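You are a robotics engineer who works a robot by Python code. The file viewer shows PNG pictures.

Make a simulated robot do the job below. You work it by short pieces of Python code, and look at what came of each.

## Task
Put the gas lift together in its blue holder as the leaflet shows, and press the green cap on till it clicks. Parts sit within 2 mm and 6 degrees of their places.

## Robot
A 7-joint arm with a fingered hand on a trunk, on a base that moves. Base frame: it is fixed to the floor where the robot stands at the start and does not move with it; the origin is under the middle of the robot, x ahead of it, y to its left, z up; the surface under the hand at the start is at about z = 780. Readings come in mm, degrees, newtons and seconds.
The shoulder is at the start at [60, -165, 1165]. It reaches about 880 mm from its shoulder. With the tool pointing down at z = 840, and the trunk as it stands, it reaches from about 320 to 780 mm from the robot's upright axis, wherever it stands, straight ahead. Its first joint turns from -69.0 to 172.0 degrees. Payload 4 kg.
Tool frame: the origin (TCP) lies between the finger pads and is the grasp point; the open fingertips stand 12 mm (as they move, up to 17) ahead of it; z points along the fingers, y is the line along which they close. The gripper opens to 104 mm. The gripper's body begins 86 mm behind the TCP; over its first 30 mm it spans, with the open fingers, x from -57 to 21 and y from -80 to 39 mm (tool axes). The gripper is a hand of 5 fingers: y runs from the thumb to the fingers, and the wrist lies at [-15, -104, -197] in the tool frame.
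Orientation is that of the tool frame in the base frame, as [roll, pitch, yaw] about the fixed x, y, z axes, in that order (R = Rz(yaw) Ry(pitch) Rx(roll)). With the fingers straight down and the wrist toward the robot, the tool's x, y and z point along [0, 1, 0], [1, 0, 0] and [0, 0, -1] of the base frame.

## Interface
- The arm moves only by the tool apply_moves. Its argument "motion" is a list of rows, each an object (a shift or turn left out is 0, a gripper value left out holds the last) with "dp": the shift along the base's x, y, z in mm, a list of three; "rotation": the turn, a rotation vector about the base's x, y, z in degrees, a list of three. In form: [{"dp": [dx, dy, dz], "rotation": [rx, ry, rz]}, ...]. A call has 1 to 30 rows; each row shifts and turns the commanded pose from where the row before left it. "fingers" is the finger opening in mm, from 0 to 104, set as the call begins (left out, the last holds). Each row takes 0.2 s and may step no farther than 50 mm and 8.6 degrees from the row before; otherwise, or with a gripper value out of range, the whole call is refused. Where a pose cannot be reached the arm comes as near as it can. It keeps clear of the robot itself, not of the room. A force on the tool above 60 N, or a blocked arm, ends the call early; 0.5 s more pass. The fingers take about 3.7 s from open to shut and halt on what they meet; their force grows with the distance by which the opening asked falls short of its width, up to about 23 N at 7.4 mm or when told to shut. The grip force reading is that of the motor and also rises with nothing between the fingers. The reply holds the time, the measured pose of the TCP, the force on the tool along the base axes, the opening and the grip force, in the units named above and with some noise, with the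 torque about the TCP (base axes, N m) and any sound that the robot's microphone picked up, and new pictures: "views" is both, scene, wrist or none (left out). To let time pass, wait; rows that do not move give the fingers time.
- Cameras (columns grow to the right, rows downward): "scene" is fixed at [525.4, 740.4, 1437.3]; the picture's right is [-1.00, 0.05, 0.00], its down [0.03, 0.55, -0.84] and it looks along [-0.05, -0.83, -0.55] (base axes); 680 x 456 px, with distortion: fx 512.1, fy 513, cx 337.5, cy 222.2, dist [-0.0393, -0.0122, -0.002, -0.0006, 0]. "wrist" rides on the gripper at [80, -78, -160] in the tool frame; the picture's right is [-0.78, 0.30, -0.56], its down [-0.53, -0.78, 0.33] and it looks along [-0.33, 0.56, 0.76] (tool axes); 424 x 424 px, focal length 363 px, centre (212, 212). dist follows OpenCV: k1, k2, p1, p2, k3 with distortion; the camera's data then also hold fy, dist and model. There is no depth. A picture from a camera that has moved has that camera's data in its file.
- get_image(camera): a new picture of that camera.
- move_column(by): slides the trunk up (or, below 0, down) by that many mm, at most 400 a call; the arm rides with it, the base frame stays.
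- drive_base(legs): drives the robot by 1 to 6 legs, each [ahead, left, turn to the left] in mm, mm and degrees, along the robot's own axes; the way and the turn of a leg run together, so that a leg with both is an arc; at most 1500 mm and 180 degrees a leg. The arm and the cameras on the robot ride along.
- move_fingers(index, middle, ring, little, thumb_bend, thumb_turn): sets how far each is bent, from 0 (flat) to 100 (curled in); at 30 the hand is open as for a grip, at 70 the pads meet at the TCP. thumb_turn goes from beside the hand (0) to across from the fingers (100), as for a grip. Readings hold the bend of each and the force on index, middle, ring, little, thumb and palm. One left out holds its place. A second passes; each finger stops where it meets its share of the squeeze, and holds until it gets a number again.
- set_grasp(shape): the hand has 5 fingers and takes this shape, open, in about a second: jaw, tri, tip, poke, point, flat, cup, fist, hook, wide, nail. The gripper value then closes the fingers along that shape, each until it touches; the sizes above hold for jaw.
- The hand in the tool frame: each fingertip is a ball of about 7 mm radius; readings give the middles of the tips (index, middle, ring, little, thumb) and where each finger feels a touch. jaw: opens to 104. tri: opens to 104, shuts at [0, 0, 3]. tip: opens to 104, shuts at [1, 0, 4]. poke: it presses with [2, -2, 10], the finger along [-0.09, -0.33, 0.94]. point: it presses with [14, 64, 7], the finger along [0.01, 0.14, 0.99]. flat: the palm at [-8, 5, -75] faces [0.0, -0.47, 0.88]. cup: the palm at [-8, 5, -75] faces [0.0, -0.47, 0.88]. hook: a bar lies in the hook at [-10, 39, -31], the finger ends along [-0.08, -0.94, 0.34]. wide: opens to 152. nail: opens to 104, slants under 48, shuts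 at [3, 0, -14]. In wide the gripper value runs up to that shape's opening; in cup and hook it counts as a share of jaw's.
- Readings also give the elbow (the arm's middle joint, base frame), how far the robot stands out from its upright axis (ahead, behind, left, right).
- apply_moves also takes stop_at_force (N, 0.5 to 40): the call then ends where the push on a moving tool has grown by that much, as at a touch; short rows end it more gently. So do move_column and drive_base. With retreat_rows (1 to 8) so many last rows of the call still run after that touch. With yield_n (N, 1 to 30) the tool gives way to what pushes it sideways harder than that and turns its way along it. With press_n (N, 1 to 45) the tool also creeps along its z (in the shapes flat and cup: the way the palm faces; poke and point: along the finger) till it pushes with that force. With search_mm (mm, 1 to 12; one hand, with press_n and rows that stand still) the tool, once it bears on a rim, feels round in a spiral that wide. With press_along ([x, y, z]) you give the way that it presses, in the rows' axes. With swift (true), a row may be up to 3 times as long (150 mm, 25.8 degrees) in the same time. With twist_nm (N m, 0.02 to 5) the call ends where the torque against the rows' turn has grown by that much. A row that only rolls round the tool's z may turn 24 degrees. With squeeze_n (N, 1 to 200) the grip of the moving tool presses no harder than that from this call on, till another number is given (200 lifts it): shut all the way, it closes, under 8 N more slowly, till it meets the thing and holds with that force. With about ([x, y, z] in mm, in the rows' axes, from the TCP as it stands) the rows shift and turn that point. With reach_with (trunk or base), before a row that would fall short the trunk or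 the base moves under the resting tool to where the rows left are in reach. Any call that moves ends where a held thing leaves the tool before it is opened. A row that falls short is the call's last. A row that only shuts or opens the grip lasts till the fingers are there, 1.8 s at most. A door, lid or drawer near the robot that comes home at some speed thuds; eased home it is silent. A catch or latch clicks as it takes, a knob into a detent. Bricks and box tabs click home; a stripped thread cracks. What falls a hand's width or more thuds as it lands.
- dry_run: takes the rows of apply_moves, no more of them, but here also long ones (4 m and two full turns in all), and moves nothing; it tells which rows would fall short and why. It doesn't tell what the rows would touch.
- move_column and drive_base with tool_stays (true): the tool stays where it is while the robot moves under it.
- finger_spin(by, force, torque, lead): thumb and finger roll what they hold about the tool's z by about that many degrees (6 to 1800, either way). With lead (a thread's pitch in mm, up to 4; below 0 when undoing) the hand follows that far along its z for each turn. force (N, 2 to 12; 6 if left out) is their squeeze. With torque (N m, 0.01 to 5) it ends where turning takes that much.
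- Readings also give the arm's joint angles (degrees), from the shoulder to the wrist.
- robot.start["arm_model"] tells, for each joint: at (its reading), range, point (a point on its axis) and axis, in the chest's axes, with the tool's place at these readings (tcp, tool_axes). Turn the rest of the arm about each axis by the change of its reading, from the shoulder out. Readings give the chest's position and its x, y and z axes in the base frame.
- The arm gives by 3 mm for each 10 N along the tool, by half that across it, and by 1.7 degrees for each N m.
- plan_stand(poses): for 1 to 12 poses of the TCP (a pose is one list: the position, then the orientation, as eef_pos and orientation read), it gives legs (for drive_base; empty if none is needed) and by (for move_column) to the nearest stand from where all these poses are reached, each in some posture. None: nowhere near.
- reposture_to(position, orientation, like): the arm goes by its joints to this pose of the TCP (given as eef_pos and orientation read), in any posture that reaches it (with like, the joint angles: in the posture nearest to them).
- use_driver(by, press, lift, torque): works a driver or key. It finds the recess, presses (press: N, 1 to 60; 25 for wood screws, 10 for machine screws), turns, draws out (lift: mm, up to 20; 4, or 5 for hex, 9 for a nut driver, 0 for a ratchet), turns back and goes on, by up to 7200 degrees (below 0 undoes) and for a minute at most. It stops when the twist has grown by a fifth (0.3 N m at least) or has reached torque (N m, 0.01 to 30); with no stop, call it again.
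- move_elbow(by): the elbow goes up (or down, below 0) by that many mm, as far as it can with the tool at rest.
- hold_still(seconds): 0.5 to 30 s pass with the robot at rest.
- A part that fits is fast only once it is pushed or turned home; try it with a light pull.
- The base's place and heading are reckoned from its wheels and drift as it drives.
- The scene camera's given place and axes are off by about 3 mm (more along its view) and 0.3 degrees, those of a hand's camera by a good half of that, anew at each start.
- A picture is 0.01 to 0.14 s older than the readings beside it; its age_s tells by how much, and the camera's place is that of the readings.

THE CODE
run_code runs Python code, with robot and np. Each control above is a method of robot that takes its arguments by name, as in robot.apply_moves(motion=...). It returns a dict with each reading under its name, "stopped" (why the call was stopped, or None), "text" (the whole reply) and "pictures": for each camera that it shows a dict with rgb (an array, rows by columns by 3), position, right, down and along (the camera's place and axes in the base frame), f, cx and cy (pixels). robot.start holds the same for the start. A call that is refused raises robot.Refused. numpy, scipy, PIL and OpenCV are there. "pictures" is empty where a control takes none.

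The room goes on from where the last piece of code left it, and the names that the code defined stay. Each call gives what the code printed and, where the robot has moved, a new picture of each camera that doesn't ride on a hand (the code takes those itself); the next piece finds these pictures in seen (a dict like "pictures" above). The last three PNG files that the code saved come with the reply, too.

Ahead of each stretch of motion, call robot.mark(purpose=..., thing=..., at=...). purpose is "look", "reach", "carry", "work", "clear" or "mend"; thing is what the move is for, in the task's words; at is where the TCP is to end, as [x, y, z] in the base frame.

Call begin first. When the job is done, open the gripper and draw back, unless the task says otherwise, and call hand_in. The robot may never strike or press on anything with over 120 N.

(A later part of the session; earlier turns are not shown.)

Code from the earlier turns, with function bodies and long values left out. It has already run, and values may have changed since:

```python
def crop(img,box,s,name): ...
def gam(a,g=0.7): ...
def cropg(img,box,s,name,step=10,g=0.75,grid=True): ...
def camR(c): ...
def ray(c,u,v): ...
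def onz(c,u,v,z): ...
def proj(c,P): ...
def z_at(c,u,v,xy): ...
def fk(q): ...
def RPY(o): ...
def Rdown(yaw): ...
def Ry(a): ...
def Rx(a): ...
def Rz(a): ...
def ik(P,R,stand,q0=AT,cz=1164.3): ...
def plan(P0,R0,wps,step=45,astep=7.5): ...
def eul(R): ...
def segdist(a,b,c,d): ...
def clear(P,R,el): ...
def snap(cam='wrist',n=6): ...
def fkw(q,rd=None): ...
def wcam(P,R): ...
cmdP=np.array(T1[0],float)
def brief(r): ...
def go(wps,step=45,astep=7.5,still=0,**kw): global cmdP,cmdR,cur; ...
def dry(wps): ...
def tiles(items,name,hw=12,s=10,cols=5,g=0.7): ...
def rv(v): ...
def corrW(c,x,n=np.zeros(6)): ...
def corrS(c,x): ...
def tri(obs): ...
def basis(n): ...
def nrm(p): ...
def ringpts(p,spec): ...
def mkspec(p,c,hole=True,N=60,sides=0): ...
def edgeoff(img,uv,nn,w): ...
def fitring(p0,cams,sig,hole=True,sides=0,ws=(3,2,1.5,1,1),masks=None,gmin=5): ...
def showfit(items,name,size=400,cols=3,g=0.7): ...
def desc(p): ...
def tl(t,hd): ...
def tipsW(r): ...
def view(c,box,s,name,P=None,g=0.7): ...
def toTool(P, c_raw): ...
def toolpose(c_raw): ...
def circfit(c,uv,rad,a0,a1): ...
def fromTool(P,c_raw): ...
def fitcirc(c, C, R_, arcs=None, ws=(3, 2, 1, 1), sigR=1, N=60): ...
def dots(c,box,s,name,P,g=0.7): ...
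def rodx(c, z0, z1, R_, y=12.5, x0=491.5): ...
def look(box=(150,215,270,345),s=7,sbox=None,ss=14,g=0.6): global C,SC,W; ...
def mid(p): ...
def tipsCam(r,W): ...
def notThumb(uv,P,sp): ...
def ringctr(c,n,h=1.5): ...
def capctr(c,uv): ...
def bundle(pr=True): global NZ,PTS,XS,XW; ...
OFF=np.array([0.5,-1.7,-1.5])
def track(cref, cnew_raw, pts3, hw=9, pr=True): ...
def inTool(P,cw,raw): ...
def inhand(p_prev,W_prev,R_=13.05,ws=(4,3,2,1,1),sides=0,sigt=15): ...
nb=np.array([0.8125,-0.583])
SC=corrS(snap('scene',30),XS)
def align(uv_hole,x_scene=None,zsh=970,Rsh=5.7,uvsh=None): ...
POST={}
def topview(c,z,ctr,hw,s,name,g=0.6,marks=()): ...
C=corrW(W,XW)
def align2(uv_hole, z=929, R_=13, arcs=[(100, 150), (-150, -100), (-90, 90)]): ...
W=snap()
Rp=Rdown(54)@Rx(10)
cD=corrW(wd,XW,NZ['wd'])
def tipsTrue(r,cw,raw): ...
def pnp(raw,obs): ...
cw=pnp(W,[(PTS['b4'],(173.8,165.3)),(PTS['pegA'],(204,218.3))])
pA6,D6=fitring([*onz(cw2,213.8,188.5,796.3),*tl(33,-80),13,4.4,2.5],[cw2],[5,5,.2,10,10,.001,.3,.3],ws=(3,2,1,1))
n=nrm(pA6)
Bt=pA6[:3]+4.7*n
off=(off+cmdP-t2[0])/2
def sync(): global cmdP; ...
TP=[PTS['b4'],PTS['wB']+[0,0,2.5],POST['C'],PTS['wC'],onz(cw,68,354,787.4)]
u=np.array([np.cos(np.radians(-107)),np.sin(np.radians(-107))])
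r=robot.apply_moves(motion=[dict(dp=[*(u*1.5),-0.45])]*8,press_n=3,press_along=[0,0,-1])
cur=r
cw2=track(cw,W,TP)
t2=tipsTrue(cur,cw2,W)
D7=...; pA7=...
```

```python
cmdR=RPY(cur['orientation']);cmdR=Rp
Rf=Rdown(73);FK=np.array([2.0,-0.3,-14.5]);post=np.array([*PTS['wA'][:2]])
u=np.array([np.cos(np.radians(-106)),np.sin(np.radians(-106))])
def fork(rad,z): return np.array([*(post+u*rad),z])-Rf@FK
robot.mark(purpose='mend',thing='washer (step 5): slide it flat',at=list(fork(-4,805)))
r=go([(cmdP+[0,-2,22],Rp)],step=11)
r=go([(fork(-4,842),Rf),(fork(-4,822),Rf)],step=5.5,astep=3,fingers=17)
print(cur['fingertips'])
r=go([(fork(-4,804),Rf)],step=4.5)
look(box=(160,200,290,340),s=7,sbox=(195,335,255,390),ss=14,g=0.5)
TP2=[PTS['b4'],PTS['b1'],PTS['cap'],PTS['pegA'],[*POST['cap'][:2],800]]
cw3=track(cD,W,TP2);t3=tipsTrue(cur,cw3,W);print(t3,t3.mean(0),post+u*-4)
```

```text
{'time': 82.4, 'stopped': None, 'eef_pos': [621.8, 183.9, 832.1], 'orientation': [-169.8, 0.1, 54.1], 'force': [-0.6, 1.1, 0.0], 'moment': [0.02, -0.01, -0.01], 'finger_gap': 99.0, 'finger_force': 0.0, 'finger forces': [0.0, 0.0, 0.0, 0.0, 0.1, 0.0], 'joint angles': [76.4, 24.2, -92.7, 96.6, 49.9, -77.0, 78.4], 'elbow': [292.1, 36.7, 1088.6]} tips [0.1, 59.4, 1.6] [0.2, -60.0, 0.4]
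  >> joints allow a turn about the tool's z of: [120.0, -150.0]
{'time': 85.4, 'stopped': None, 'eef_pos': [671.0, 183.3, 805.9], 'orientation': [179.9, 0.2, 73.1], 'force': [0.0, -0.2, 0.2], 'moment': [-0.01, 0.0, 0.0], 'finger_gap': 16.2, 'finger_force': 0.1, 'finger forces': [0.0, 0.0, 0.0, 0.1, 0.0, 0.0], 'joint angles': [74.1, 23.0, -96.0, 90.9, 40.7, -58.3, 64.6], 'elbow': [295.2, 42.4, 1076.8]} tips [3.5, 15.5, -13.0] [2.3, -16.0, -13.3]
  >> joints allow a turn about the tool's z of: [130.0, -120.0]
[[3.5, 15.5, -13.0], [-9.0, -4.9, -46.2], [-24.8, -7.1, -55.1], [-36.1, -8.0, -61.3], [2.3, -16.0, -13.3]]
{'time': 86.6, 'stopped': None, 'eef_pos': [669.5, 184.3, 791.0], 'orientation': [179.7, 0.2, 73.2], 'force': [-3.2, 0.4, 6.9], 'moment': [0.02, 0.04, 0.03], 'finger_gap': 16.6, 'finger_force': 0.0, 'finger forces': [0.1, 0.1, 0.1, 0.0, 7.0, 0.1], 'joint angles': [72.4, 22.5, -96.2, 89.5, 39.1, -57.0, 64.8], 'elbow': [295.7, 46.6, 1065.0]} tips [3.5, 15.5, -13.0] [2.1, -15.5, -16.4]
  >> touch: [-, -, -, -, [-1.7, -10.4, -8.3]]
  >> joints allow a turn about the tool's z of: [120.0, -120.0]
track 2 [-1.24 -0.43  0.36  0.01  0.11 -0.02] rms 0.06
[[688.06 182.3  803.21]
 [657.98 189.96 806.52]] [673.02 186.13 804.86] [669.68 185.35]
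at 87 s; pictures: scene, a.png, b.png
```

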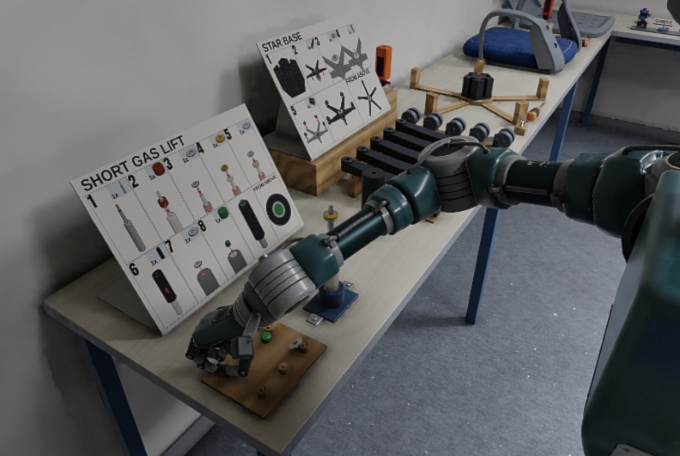

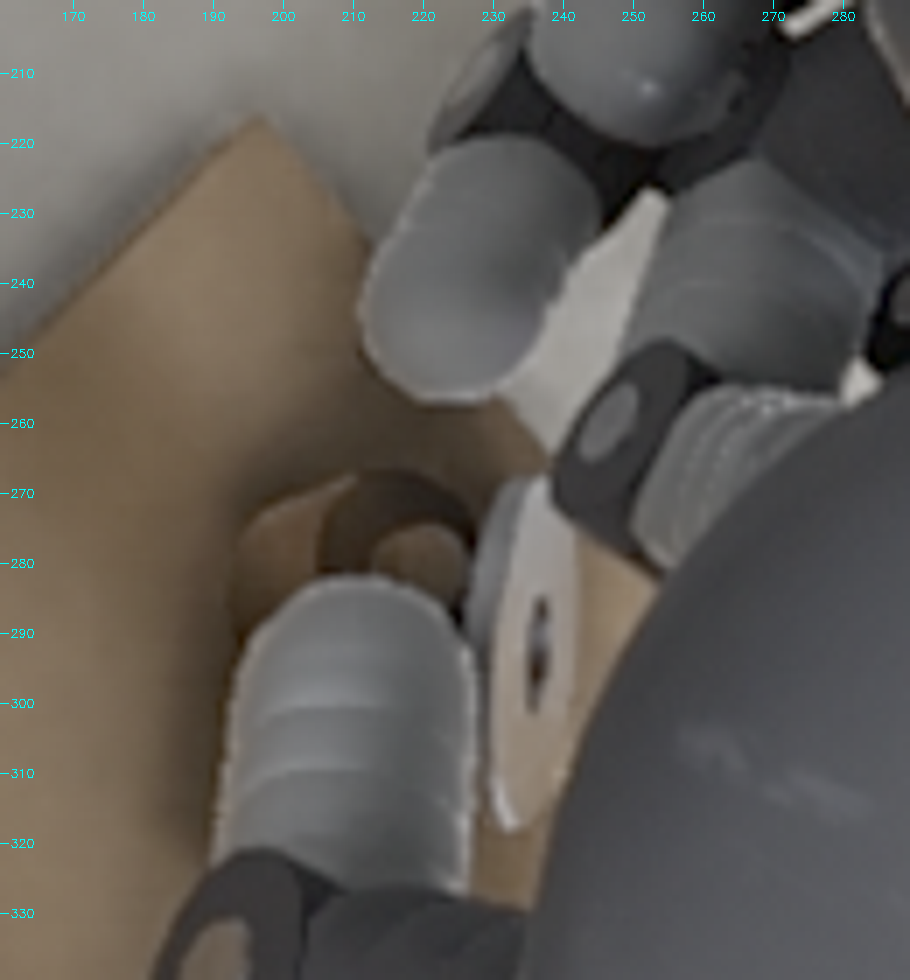

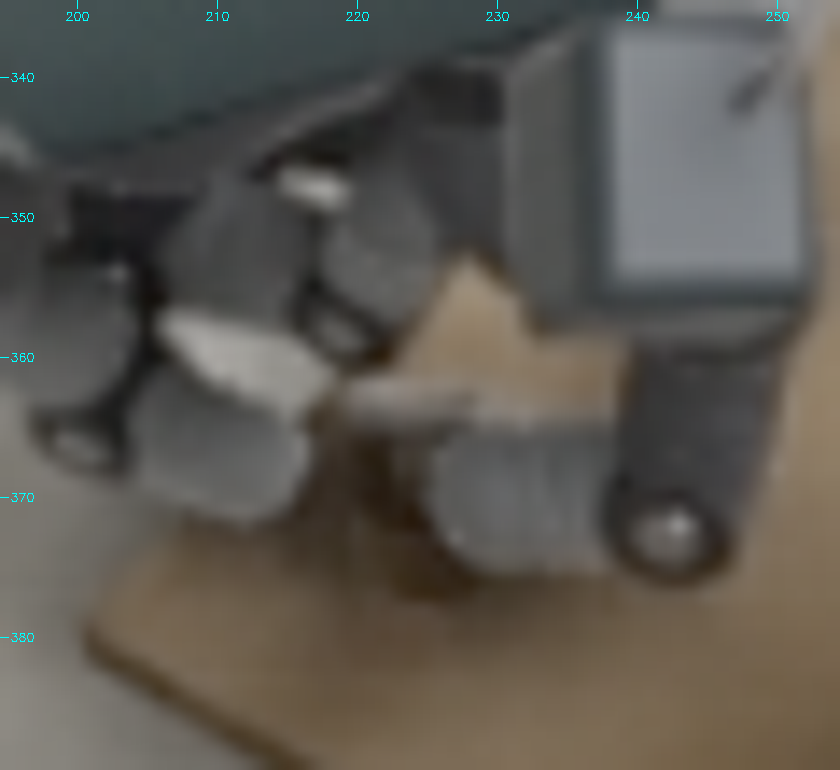

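```python
corr=Rf@np.array([0,-3.3,-1.0])
r=go([(fork(-3,804)+corr,Rf)],fingers=20)
look(box=(160,200,290,340),s=7,sbox=(195,335,255,390),ss=14,g=0.5)
TP2=[PTS['b4'],PTS['b1'],PTS['cap'],PTS['pegA'],[*POST['cap'][:2],800]]
cw3=track(cD,W,TP2);t3=tipsTrue(cur,cw3,W);print(t3,t3.mean(0),post+u*-3)
pA8,D8=fitring(pA7,[cw3],[5,5,.3,10,10,.001,.3,.3],ws=(3,2,1,1));print('A',desc(pA8),inTool(mid(pA8),cw3,W),inTool(PTS['wA'],cw3,W))
```

```text
{'time': 87.3, 'stopped': None, 'eef_pos': [666.8, 182.1, 789.5], 'orientation': [179.9, 0.2, 73.1], 'force': [0.9, 0.0, -0.5], 'moment': [-0.05, -0.04, -0.01], 'finger_gap': 19.7, 'finger_force': 0.0, 'finger forces': [0.1, 0.1, 0.0, 0.0, 0.0, 0.1], 'joint angles': [72.1, 23.1, -96.3, 90.4, 38.6, -57.2, 65.2], 'elbow': [292.5, 43.2, 1062.8]} tips [3.5, 16.5, -14.3] [2.4, -19.3, -14.2]
  >> joints allow a turn about the tool's z of: [130.0, -120.0]
track 4 [-0.26 -0.12  0.43  0.    0.15  0.11] rms 0.26
[[685.86 180.87 800.87]
 [651.27 190.14 800.74]] [668.56 185.51 800.8 ] [669.4  184.38]
A top [665.91 168.06 797.52] tilt 42.0 toward -99 OD 26.00 ID 9.05 h 2.59 [-13.65   0.97  -9.93] [ -0.89  -0.23 -15.33]
at 87 s; pictures: scene, a.png, b.png
```

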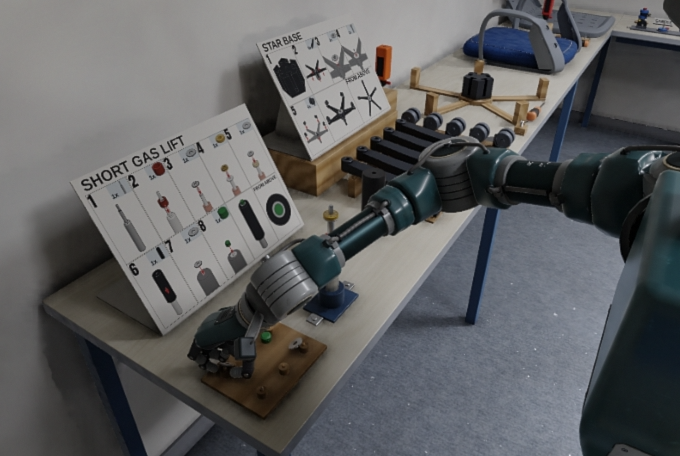

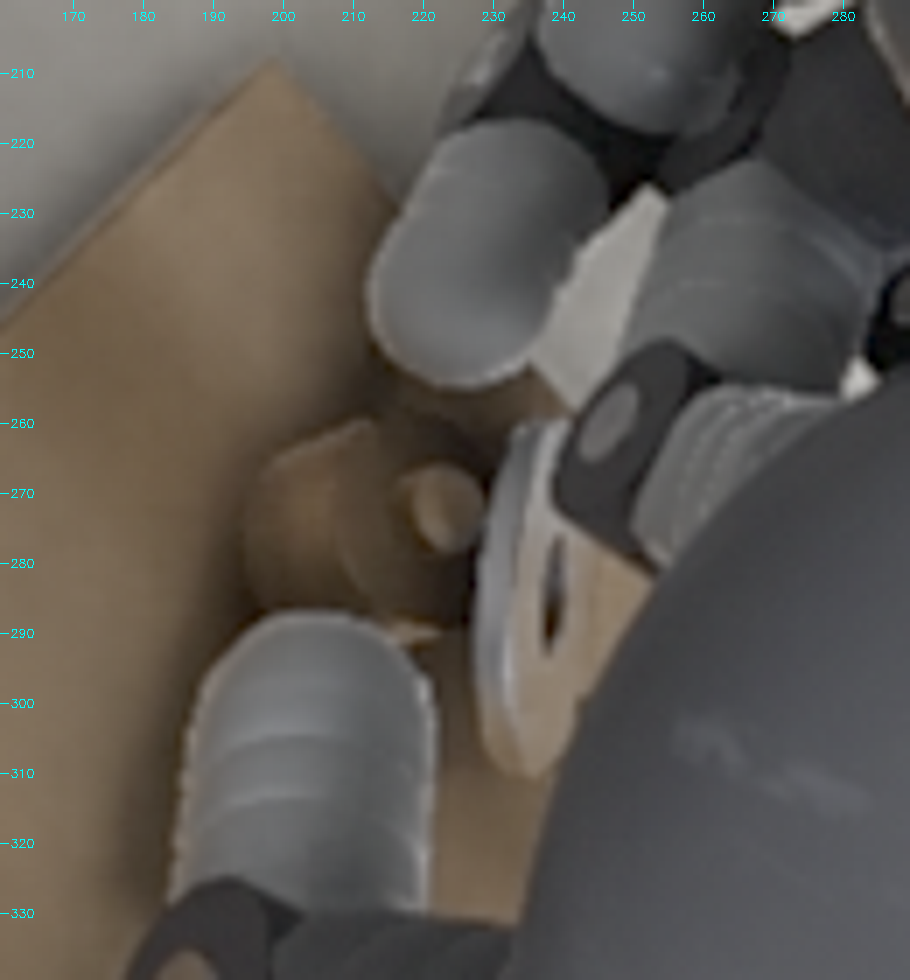

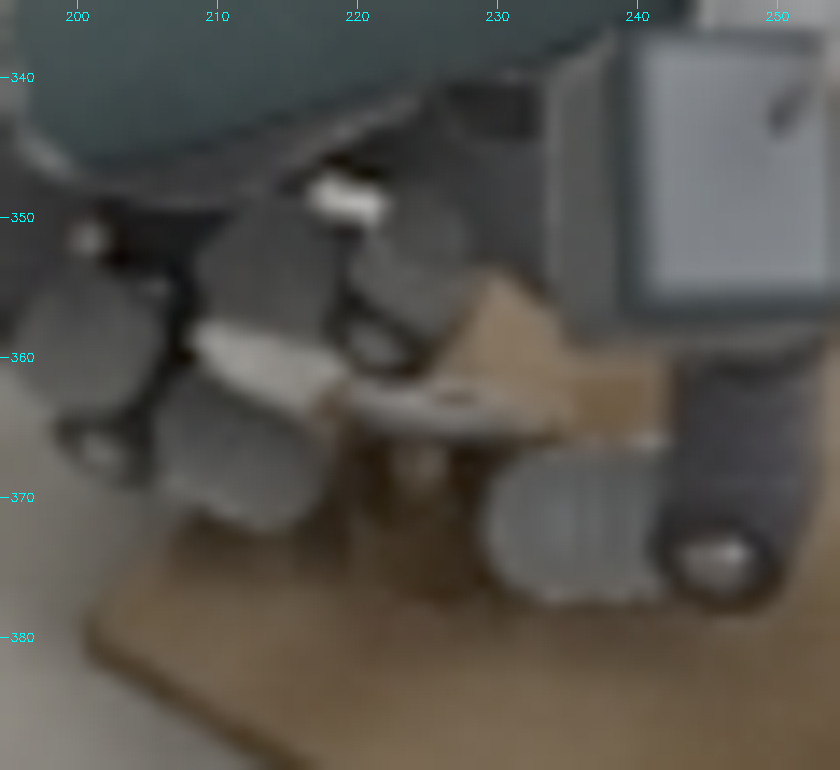

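```python
P0=cmdP.copy()
wps=[(P0+Rf@np.array(d_),Rf) for d_ in ([-9,1.3,-1],[-18,1.3,2.5],[-26,0,4.5])]
robot.mark(purpose='work',thing='washer (step 5): slide it flat',at=list(wps[-1][0]))
r=go(wps,step=3,stop_at_force=5)
look(box=(160,200,290,340),s=7,sbox=(200,330,260,385),ss=14,g=0.5)
```

```text
{'time': 89.9, 'stopped': None, 'eef_pos': [659.3, 158.1, 784.2], 'orientation': [179.9, 0.2, 73.1], 'force': [1.0, -0.6, 0.2], 'moment': [0.0, -0.02, -0.01], 'finger_gap': 19.8, 'finger_force': 0.0, 'finger forces': [0.1, 0.1, 0.0, 0.0, 0.0, 0.0], 'joint angles': [71.8, 26.0, -96.0, 90.0, 39.3, -54.8, 62.7], 'elbow': [278.3, 31.9, 1061.4]} tips [3.5, 16.5, -14.3] [2.4, -18.5, -14.6]
  >> joints allow a turn about the tool's z of: [130.0, -30.0]
at 90 s; pictures: scene, a.png, b.png
```

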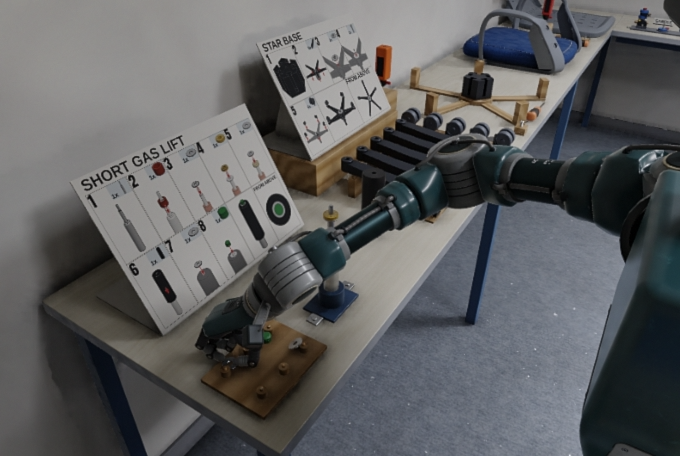

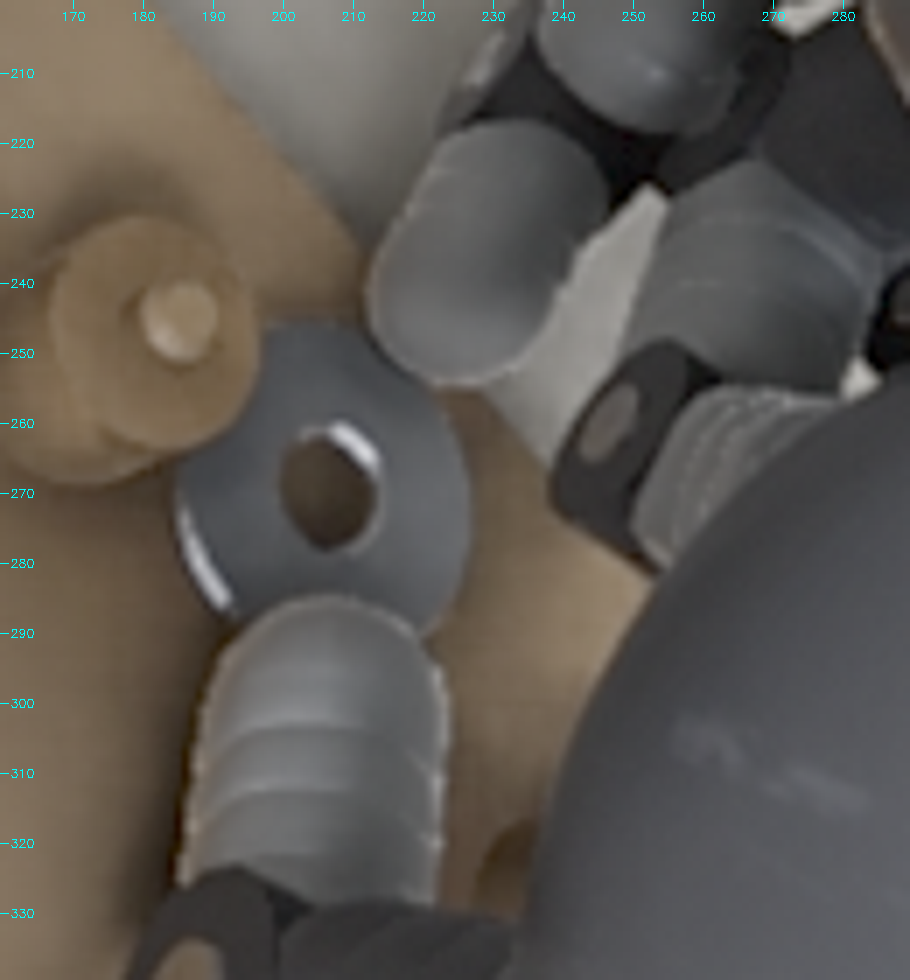

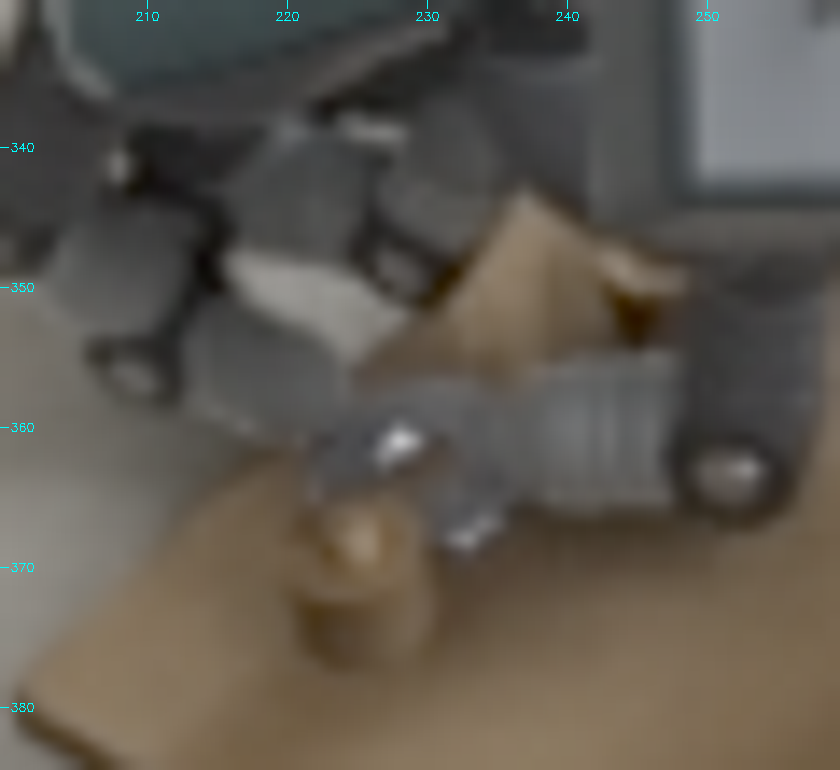

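```python
cw3=pnp(W,[(PTS['pegA'],(186.3,244.5))])
p,D=fitring([*onz(cw3,206.3,269.3,789.9),0,0,13,4.5,2],[cw3],[5,5,.01,.01,.01,.3,.5,.1],ws=(2,1.5,1,1),masks=[lambda uv,P,sp:(uv[:,1]<283)&(np.hypot(uv[:,0]-182,uv[:,1]-247)>18)&(np.hypot(uv[:,0]-225,uv[:,1]-242)>15)])
e=inTool(p[:3],cw3,W);print(desc(p),e,p[:2]@nb)
d=cmdR@np.array([e[0]-1.8,e[1]+0.3-1.0,0]);print(d)
robot.mark(purpose='reach',thing='washer (step 5)',at=list(cmdP+d+[0,0,-4]))
r=go([(cmdP+d,cmdR)],fingers=33,still=1)
r=robot.apply_moves(motion=[dict(dp=[0,0,-0.8])]*2+[dict(dp=[0,0,0])]*3,press_n=3);cur=r;brief(r);sync()
look(box=(160,200,290,340),s=7,sbox=(200,330,260,385),ss=14,g=0.5)
p,D=fitring(p,[C],[5,5,.01,.01,.01,.3,.5,.1],ws=(4,3,2,1,1),masks=[lambda uv,P,sp:(uv[:,1]<295)&(np.hypot(uv[:,0]-186,uv[:,1]-250)>20)]);Wp=W
print(desc(p),toTool(p[:3],W)+OFF,proj(C,p[:3]),toolpose(W)[0])
```

```text
pnp [-0.79 -0.89  0.   -0.01  0.12  0.06] [-0.03 -0.03]
top [664.04 161.14 789.9 ] tilt 0.0 toward 144 OD 26.30 ID 8.41 h 0.15 [ 4.16  0.87 -6.56] 445.58646811302856
[0.85 2.2  0.  ]
{'time': 90.5, 'stopped': None, 'eef_pos': [660.4, 161.0, 784.0], 'orientation': [179.8, 0.2, 73.1], 'force': [-0.1, 0.6, 0.9], 'moment': [0.01, -0.01, 0.0], 'finger_gap': 31.3, 'finger_force': 0.0, 'finger forces': [0.0, 0.0, 0.0, 0.1, 0.1, 0.0], 'joint angles': [72.5, 25.6, -97.2, 89.9, 39.4, -54.5, 63.7], 'elbow': [280.4, 35.4, 1066.0]} tips [1.8, 22.7, -12.9] [1.8, -23.6, -14.2]
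  >> joints allow a turn about the tool's z of: [130.0, -30.0]
{'time': 91.7, 'stopped': None, 'eef_pos': [660.2, 159.3, 781.9], 'orientation': [179.7, 0.3, 73.0], 'force': [0.3, 0.3, 2.1], 'moment': [0.01, -0.04, -0.03], 'finger_gap': 32.7, 'finger_force': 0.1, 'finger forces': [2.6, 0.1, 0.0, 0.1, 0.2, 0.0], 'joint angles': [72.0, 25.5, -97.1, 89.6, 39.0, -54.1, 63.7], 'elbow': [283.3, 34.2, 1066.8]} tips [1.8, 23.0, -14.8] [1.8, -23.6, -14.2]
  >> mean force: [-0.16, -0.33, 2.83]
  >> touch: [[5.8, 20.3, -7.1], -, -, -, -]
  >> joints allow a turn about the tool's z of: [130.0, -30.0]
top [664.39 159.41 789.9 ] tilt 0.0 toward 116 OD 26.60 ID 8.60 h 0.07 [ 0.94  1.05 -9.71] [[214.57 271.21]] [661.66 159.73 781.68]
at 92 s; pictures: scene, a.png, b.png
```

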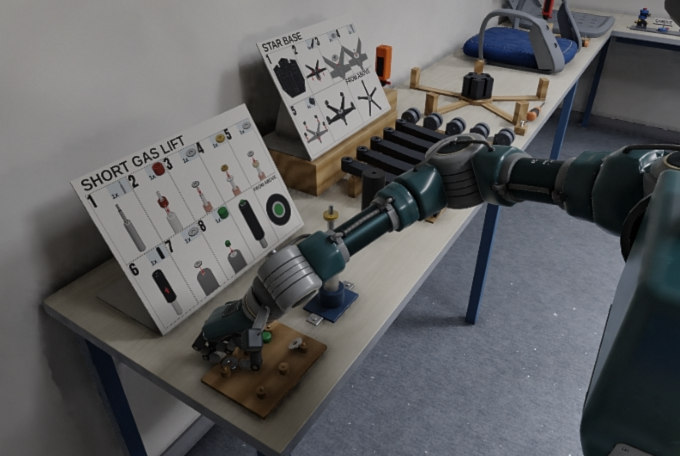

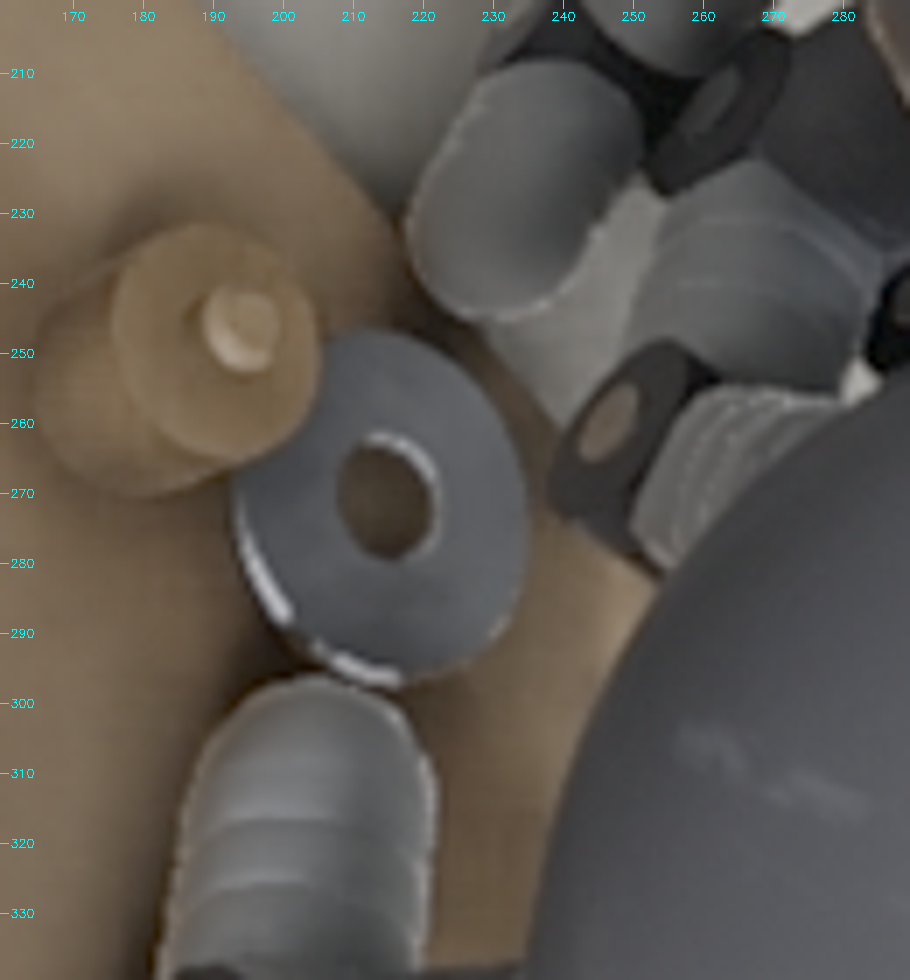

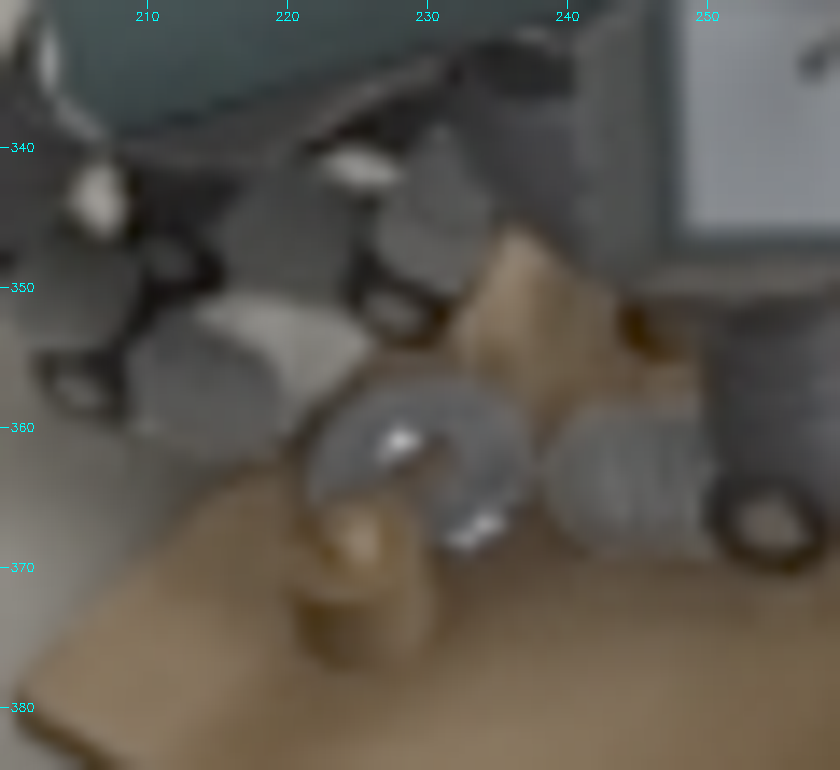

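```python
rvx=cmdR@np.array([-1.5,0,0]);cmdR=cmdR@Rx(-1.5)
r=robot.apply_moves(motion=[dict(dp=[0,0,0],rotation=list(rvx))]+[dict(dp=[0,0,0])]*6,press_n=3,fingers=0,squeeze_n=5);cur=r;brief(r);sync()
look(box=(160,200,290,340),s=7,sbox=(200,330,260,385),ss=14,g=0.5)
```

```text
{'time': 93.5, 'stopped': None, 'eef_pos': [660.2, 159.5, 782.3], 'orientation': [178.5, 0.0, 73.2], 'force': [0.0, -0.6, 3.7], 'moment': [0.05, 0.04, -0.02], 'finger_gap': 20.4, 'finger_force': 5.1, 'finger forces': [5.9, 0.0, 0.0, 0.1, 6.3, 0.0], 'joint angles': [71.5, 26.0, -96.9, 90.4, 37.0, -53.8, 64.8], 'elbow': [278.7, 34.7, 1061.9]} tips [3.2, 16.8, -12.9] [1.8, -18.9, -14.1]
  >> mean force: [-0.04, -0.18, 3.61]
  >> touch: [[0.9, 12.9, -8.4], -, -, -, [0.6, -13.8, -7.1]]
  >> joints allow a turn about the tool's z of: [130.0, -30.0]
at 94 s; pictures: scene, a.png, b.png
```

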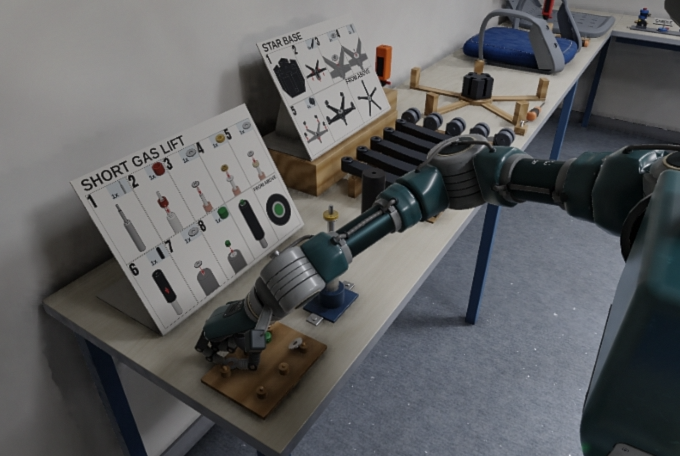

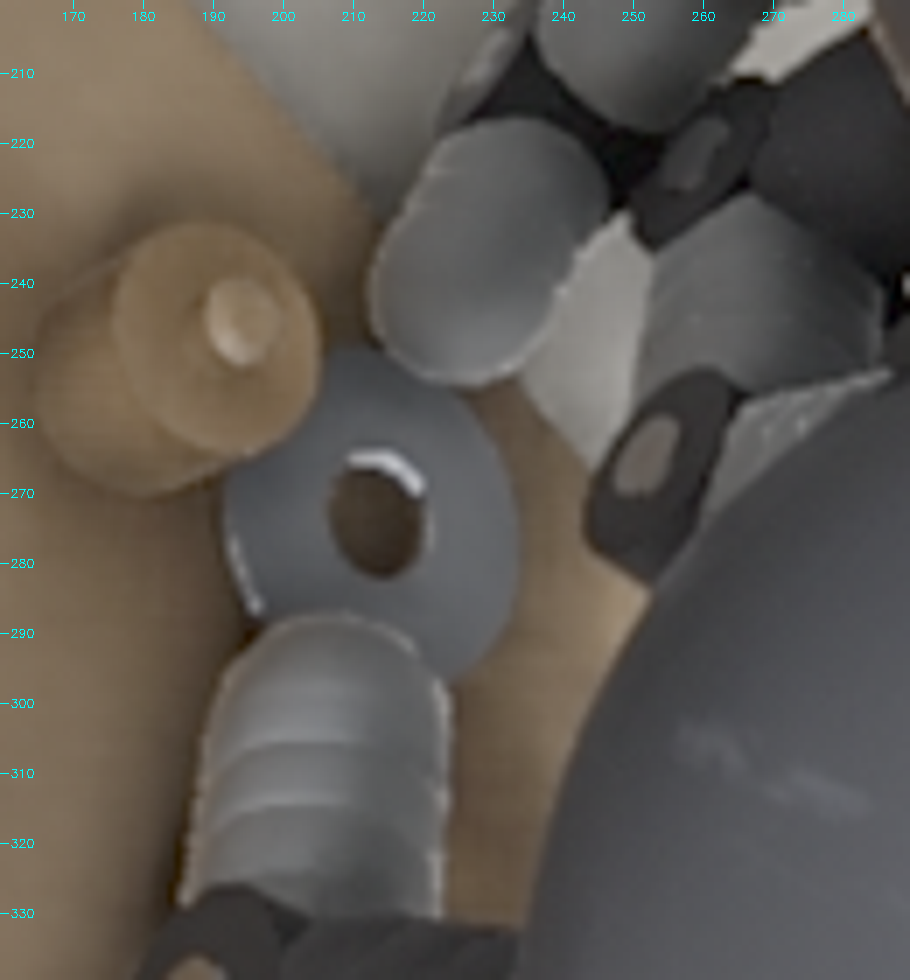

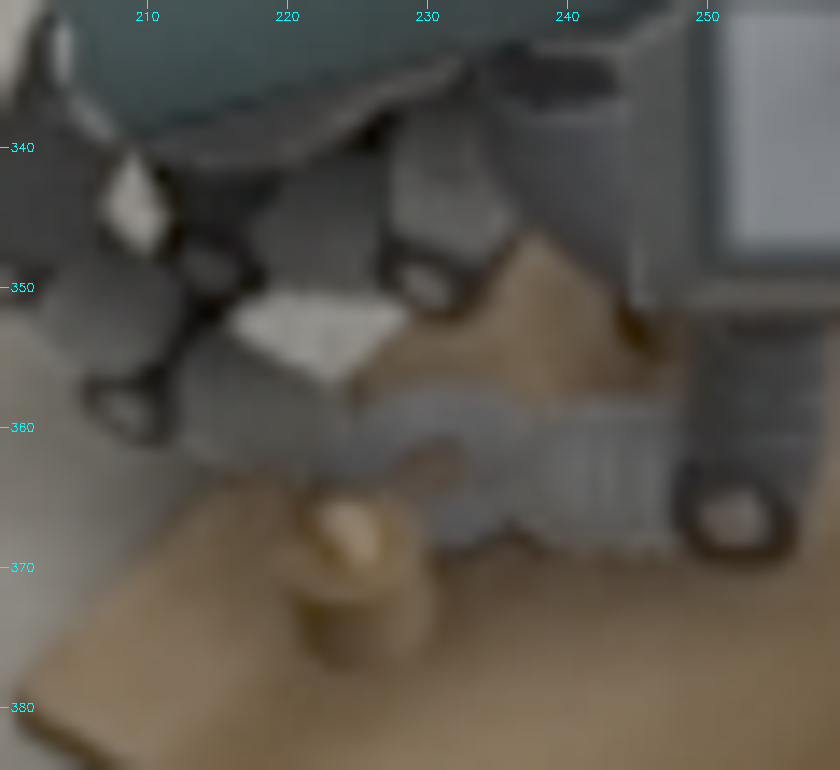

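```python
robot.mark(purpose='carry',thing='washer (step 5)',at=list(cmdP+[-2,-4,22]))
r=go([(cmdP+[-1,-3,2.5],cmdR),(cmdP+[-2,-4.5,8],cmdR),(cmdP+[-4,-5,22],cmdR)],step=4)
look(box=(160,200,290,340),s=7,sbox=(200,320,260,375),ss=14,g=0.5)
p[7]=2;p,D=inhand(p,Wp,R_=13.1);Wp=W
```

```text
{'time': 95.7, 'stopped': None, 'eef_pos': [655.6, 157.0, 802.4], 'orientation': [178.5, 0.1, 73.1], 'force': [0.5, 0.2, -0.3], 'moment': [-0.01, 0.01, 0.0], 'finger_gap': 20.0, 'finger_force': 5.3, 'finger forces': [4.6, 0.0, 0.1, 0.0, 4.6, 0.0], 'joint angles': [73.2, 27.7, -95.9, 93.0, 38.9, -55.5, 63.8], 'elbow': [272.7, 27.6, 1071.8]} tips [2.6, 16.8, -13.6] [2.8, -19.2, -15.0]
  >> touch: [[1.5, 11.6, -7.4], -, -, -, [0.5, -13.4, -7.1]]
  >> joints allow a turn about the tool's z of: [140.0, -30.0]
top [660.43 152.24 803.54] tilt 2.4 toward 131 OD 26.20 ID 8.51 h -0.75 | mid in tool [-1.74  2.14 -4.15] n [ 0.02 -0.01 -1.  ] px [212.84 274.2 ]
at 96 s; pictures: scene, a.png, b.png
```

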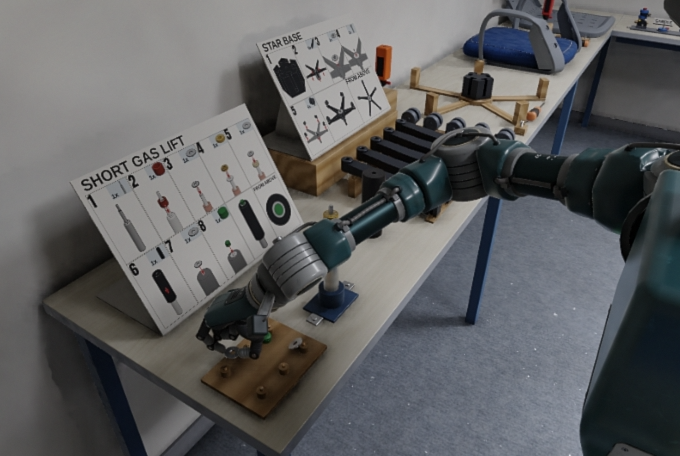

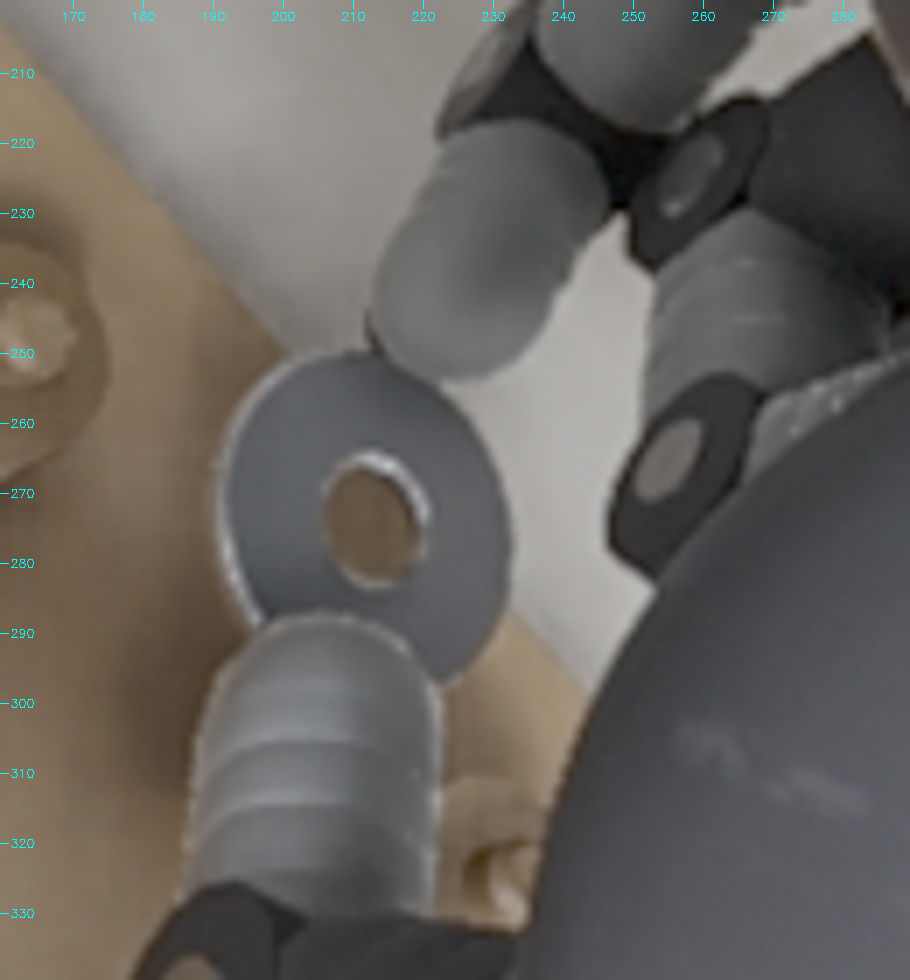

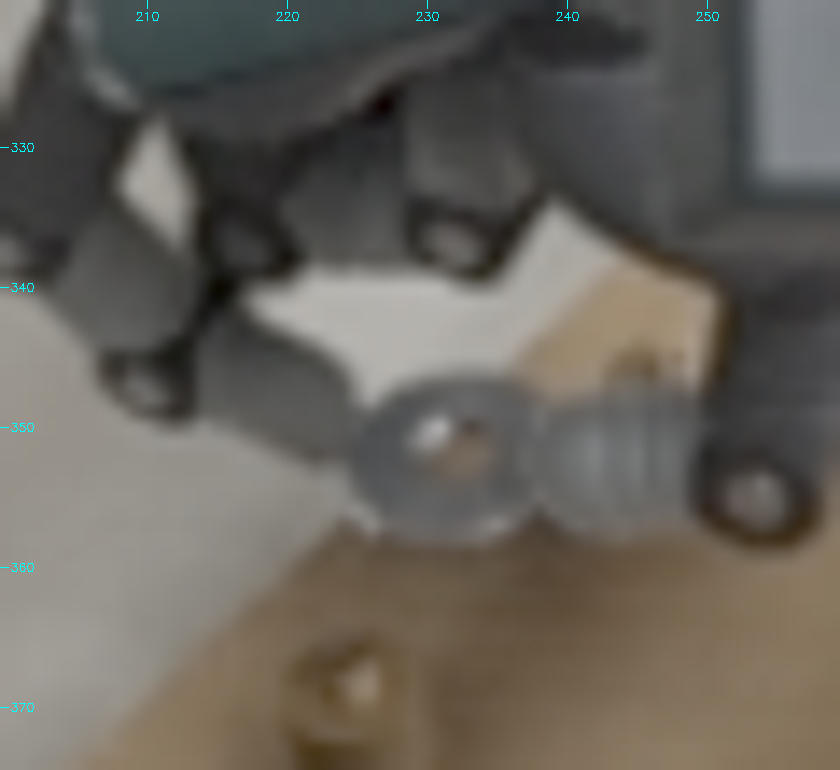

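```python
robot.mark(purpose='carry',thing='washer (step 5)',at=[491.6,11.6,994.5])
wps=[([645,152,830],Rdown(75)),([540,80,988],Rdown(86)),([508,38,1002],Rdown(89)),([491.6,11.6,994.5],Rdown(90))]
r=go(wps,step=38)
look(box=(120,220,270,350),s=7,ss=14,g=0.6)
p[7]=2.4;p,D=inhand(p,Wp,R_=13,ws=(2,1.5,1,1));Wp=W
align2(proj(C,p[:3])[0])
pb,Db=fitring([492.5,13,978.5,0,0,13,4.4,8.5],[C],[5,5,.01,.01,.01,.05,.3,.3],hole=False,masks=[lambda uv,P,sp:(uv[:,0]<188)]);print(desc(pb));print(fromTool(np.array([1,-1.1,-8.8])-OFF,W))
```

```text
{'time': 98.2, 'stopped': None, 'eef_pos': [492.4, 11.2, 991.4], 'orientation': [179.8, 0.1, 89.9], 'force': [-1.1, -0.5, 0.3], 'moment': [-0.01, 0.01, -0.01], 'finger_gap': 20.0, 'finger_force': 5.0, 'finger forces': [5.4, 0.0, 0.0, 0.0, 5.5, 0.0], 'joint angles': [92.3, 65.3, -88.5, 109.0, 85.8, -56.4, 10.0], 'elbow': [70.2, -23.6, 1172.0]} tips [2.6, 16.8, -13.6] [1.6, -19.1, -15.4]
  >> touch: [[0.9, 13.4, -8.0], -, -, -, [0.8, -13.0, -8.7]]
  >> joints allow a turn about the tool's z of: [160.0, -170.0]
top [494.31  12.06 996.38] tilt 1.9 toward 138 OD 26.00 ID 8.70 h 0.20 | mid in tool [ 0.38 -0.17 -7.95] n [ 0.02 -0.02 -1.  ] px [212.94 274.45]
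red [493.27  13.32 929.  ] lateral (rod - part) 0.15499241831712227 [0.71 0.71]
top [492.47  13.98 978.5 ] tilt 0.0 toward -38 OD 25.40 ID 8.80 h 8.41
[493.38  12.68 997.12]
at 98 s; pictures: scene, a.png, b.png
```

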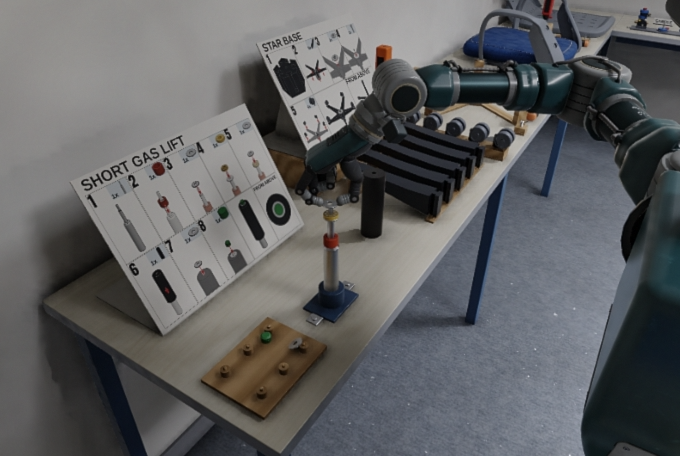

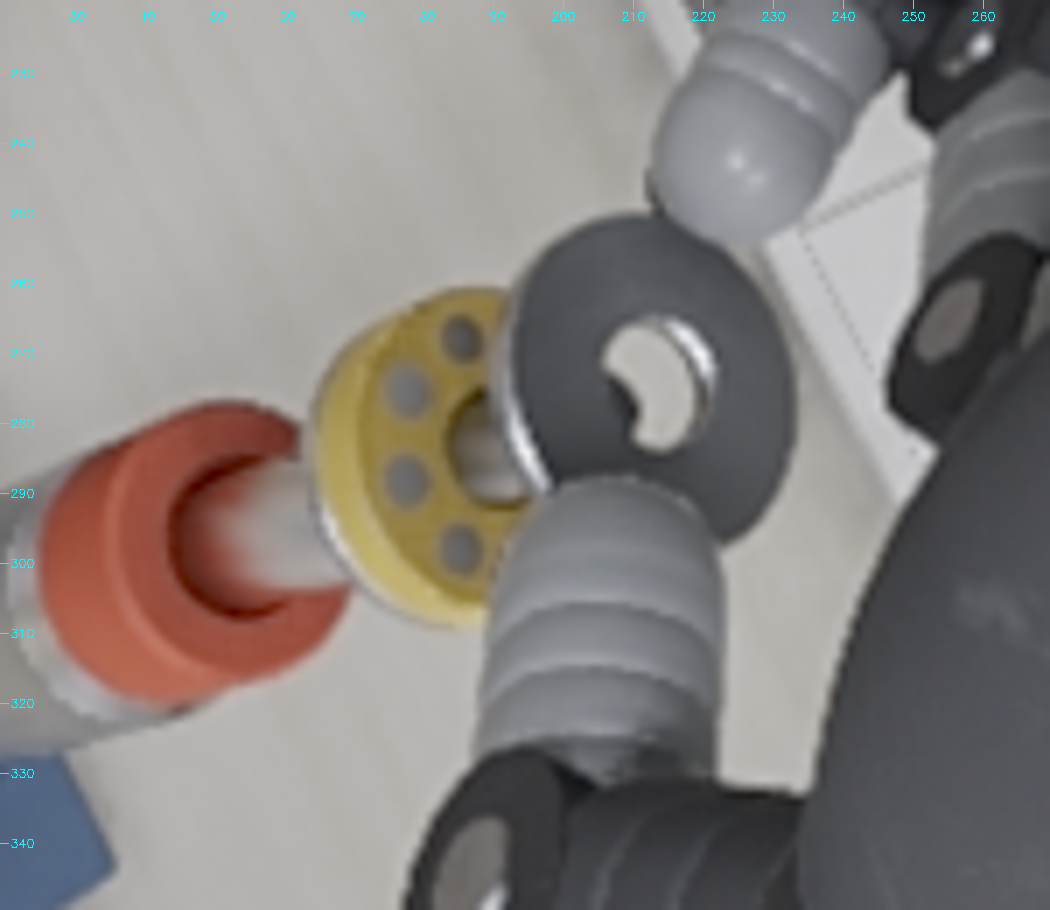

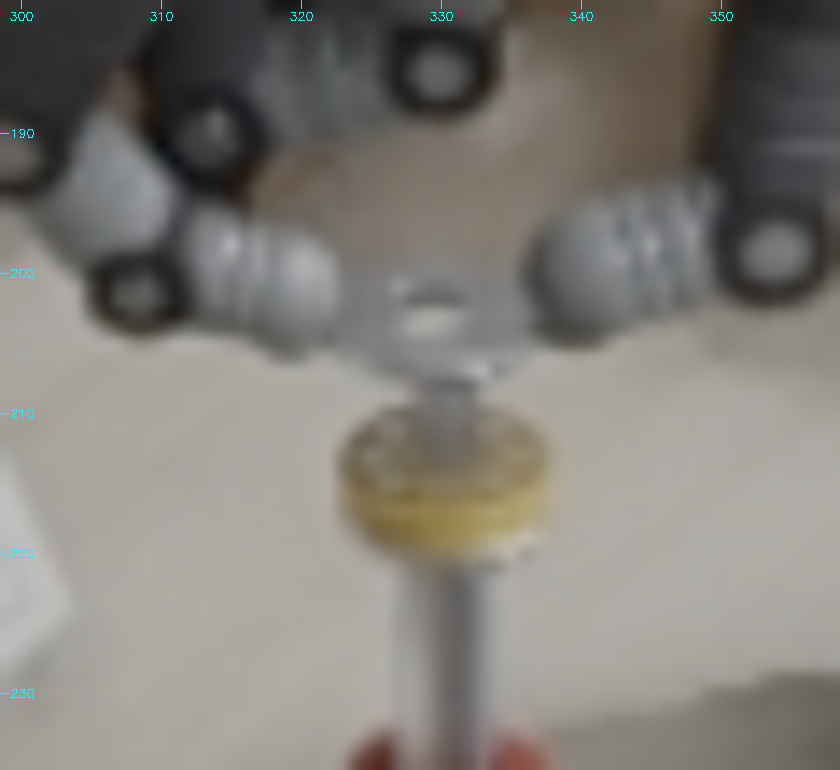

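```python
cmdP=np.array([492.2,11.2,991.2])
robot.mark(purpose='carry',thing='washer (step 5)',at=[491,12,975])
r=go([([491,12,990.5],cmdR),([491,12,975],cmdR)],step=3.2,stop_at_force=3)
look(box=(120,220,270,350),s=6,ss=12,g=0.6)
```

```text
{'time': 99.9, 'stopped': None, 'eef_pos': [490.1, 12.9, 977.4], 'orientation': [179.8, 0.1, 89.8], 'force': [0.5, -0.3, 0.1], 'moment': [-0.01, 0.0, 0.0], 'finger_gap': 20.0, 'finger_force': 5.6, 'finger forces': [5.4, 0.1, 0.0, 0.0, 5.6, 0.0], 'joint angles': [90.8, 65.6, -88.9, 109.5, 84.3, -55.0, 10.4], 'elbow': [66.0, -24.7, 1166.3]} tips [2.6, 16.8, -13.6] [1.6, -19.1, -15.4]
  >> touch: [[0.9, 11.9, -7.8], -, -, -, [0.8, -13.1, -7.8]]
  >> joints allow a turn about the tool's z of: [160.0, -170.0]
at 100 s; pictures: scene, a.png, b.png
```

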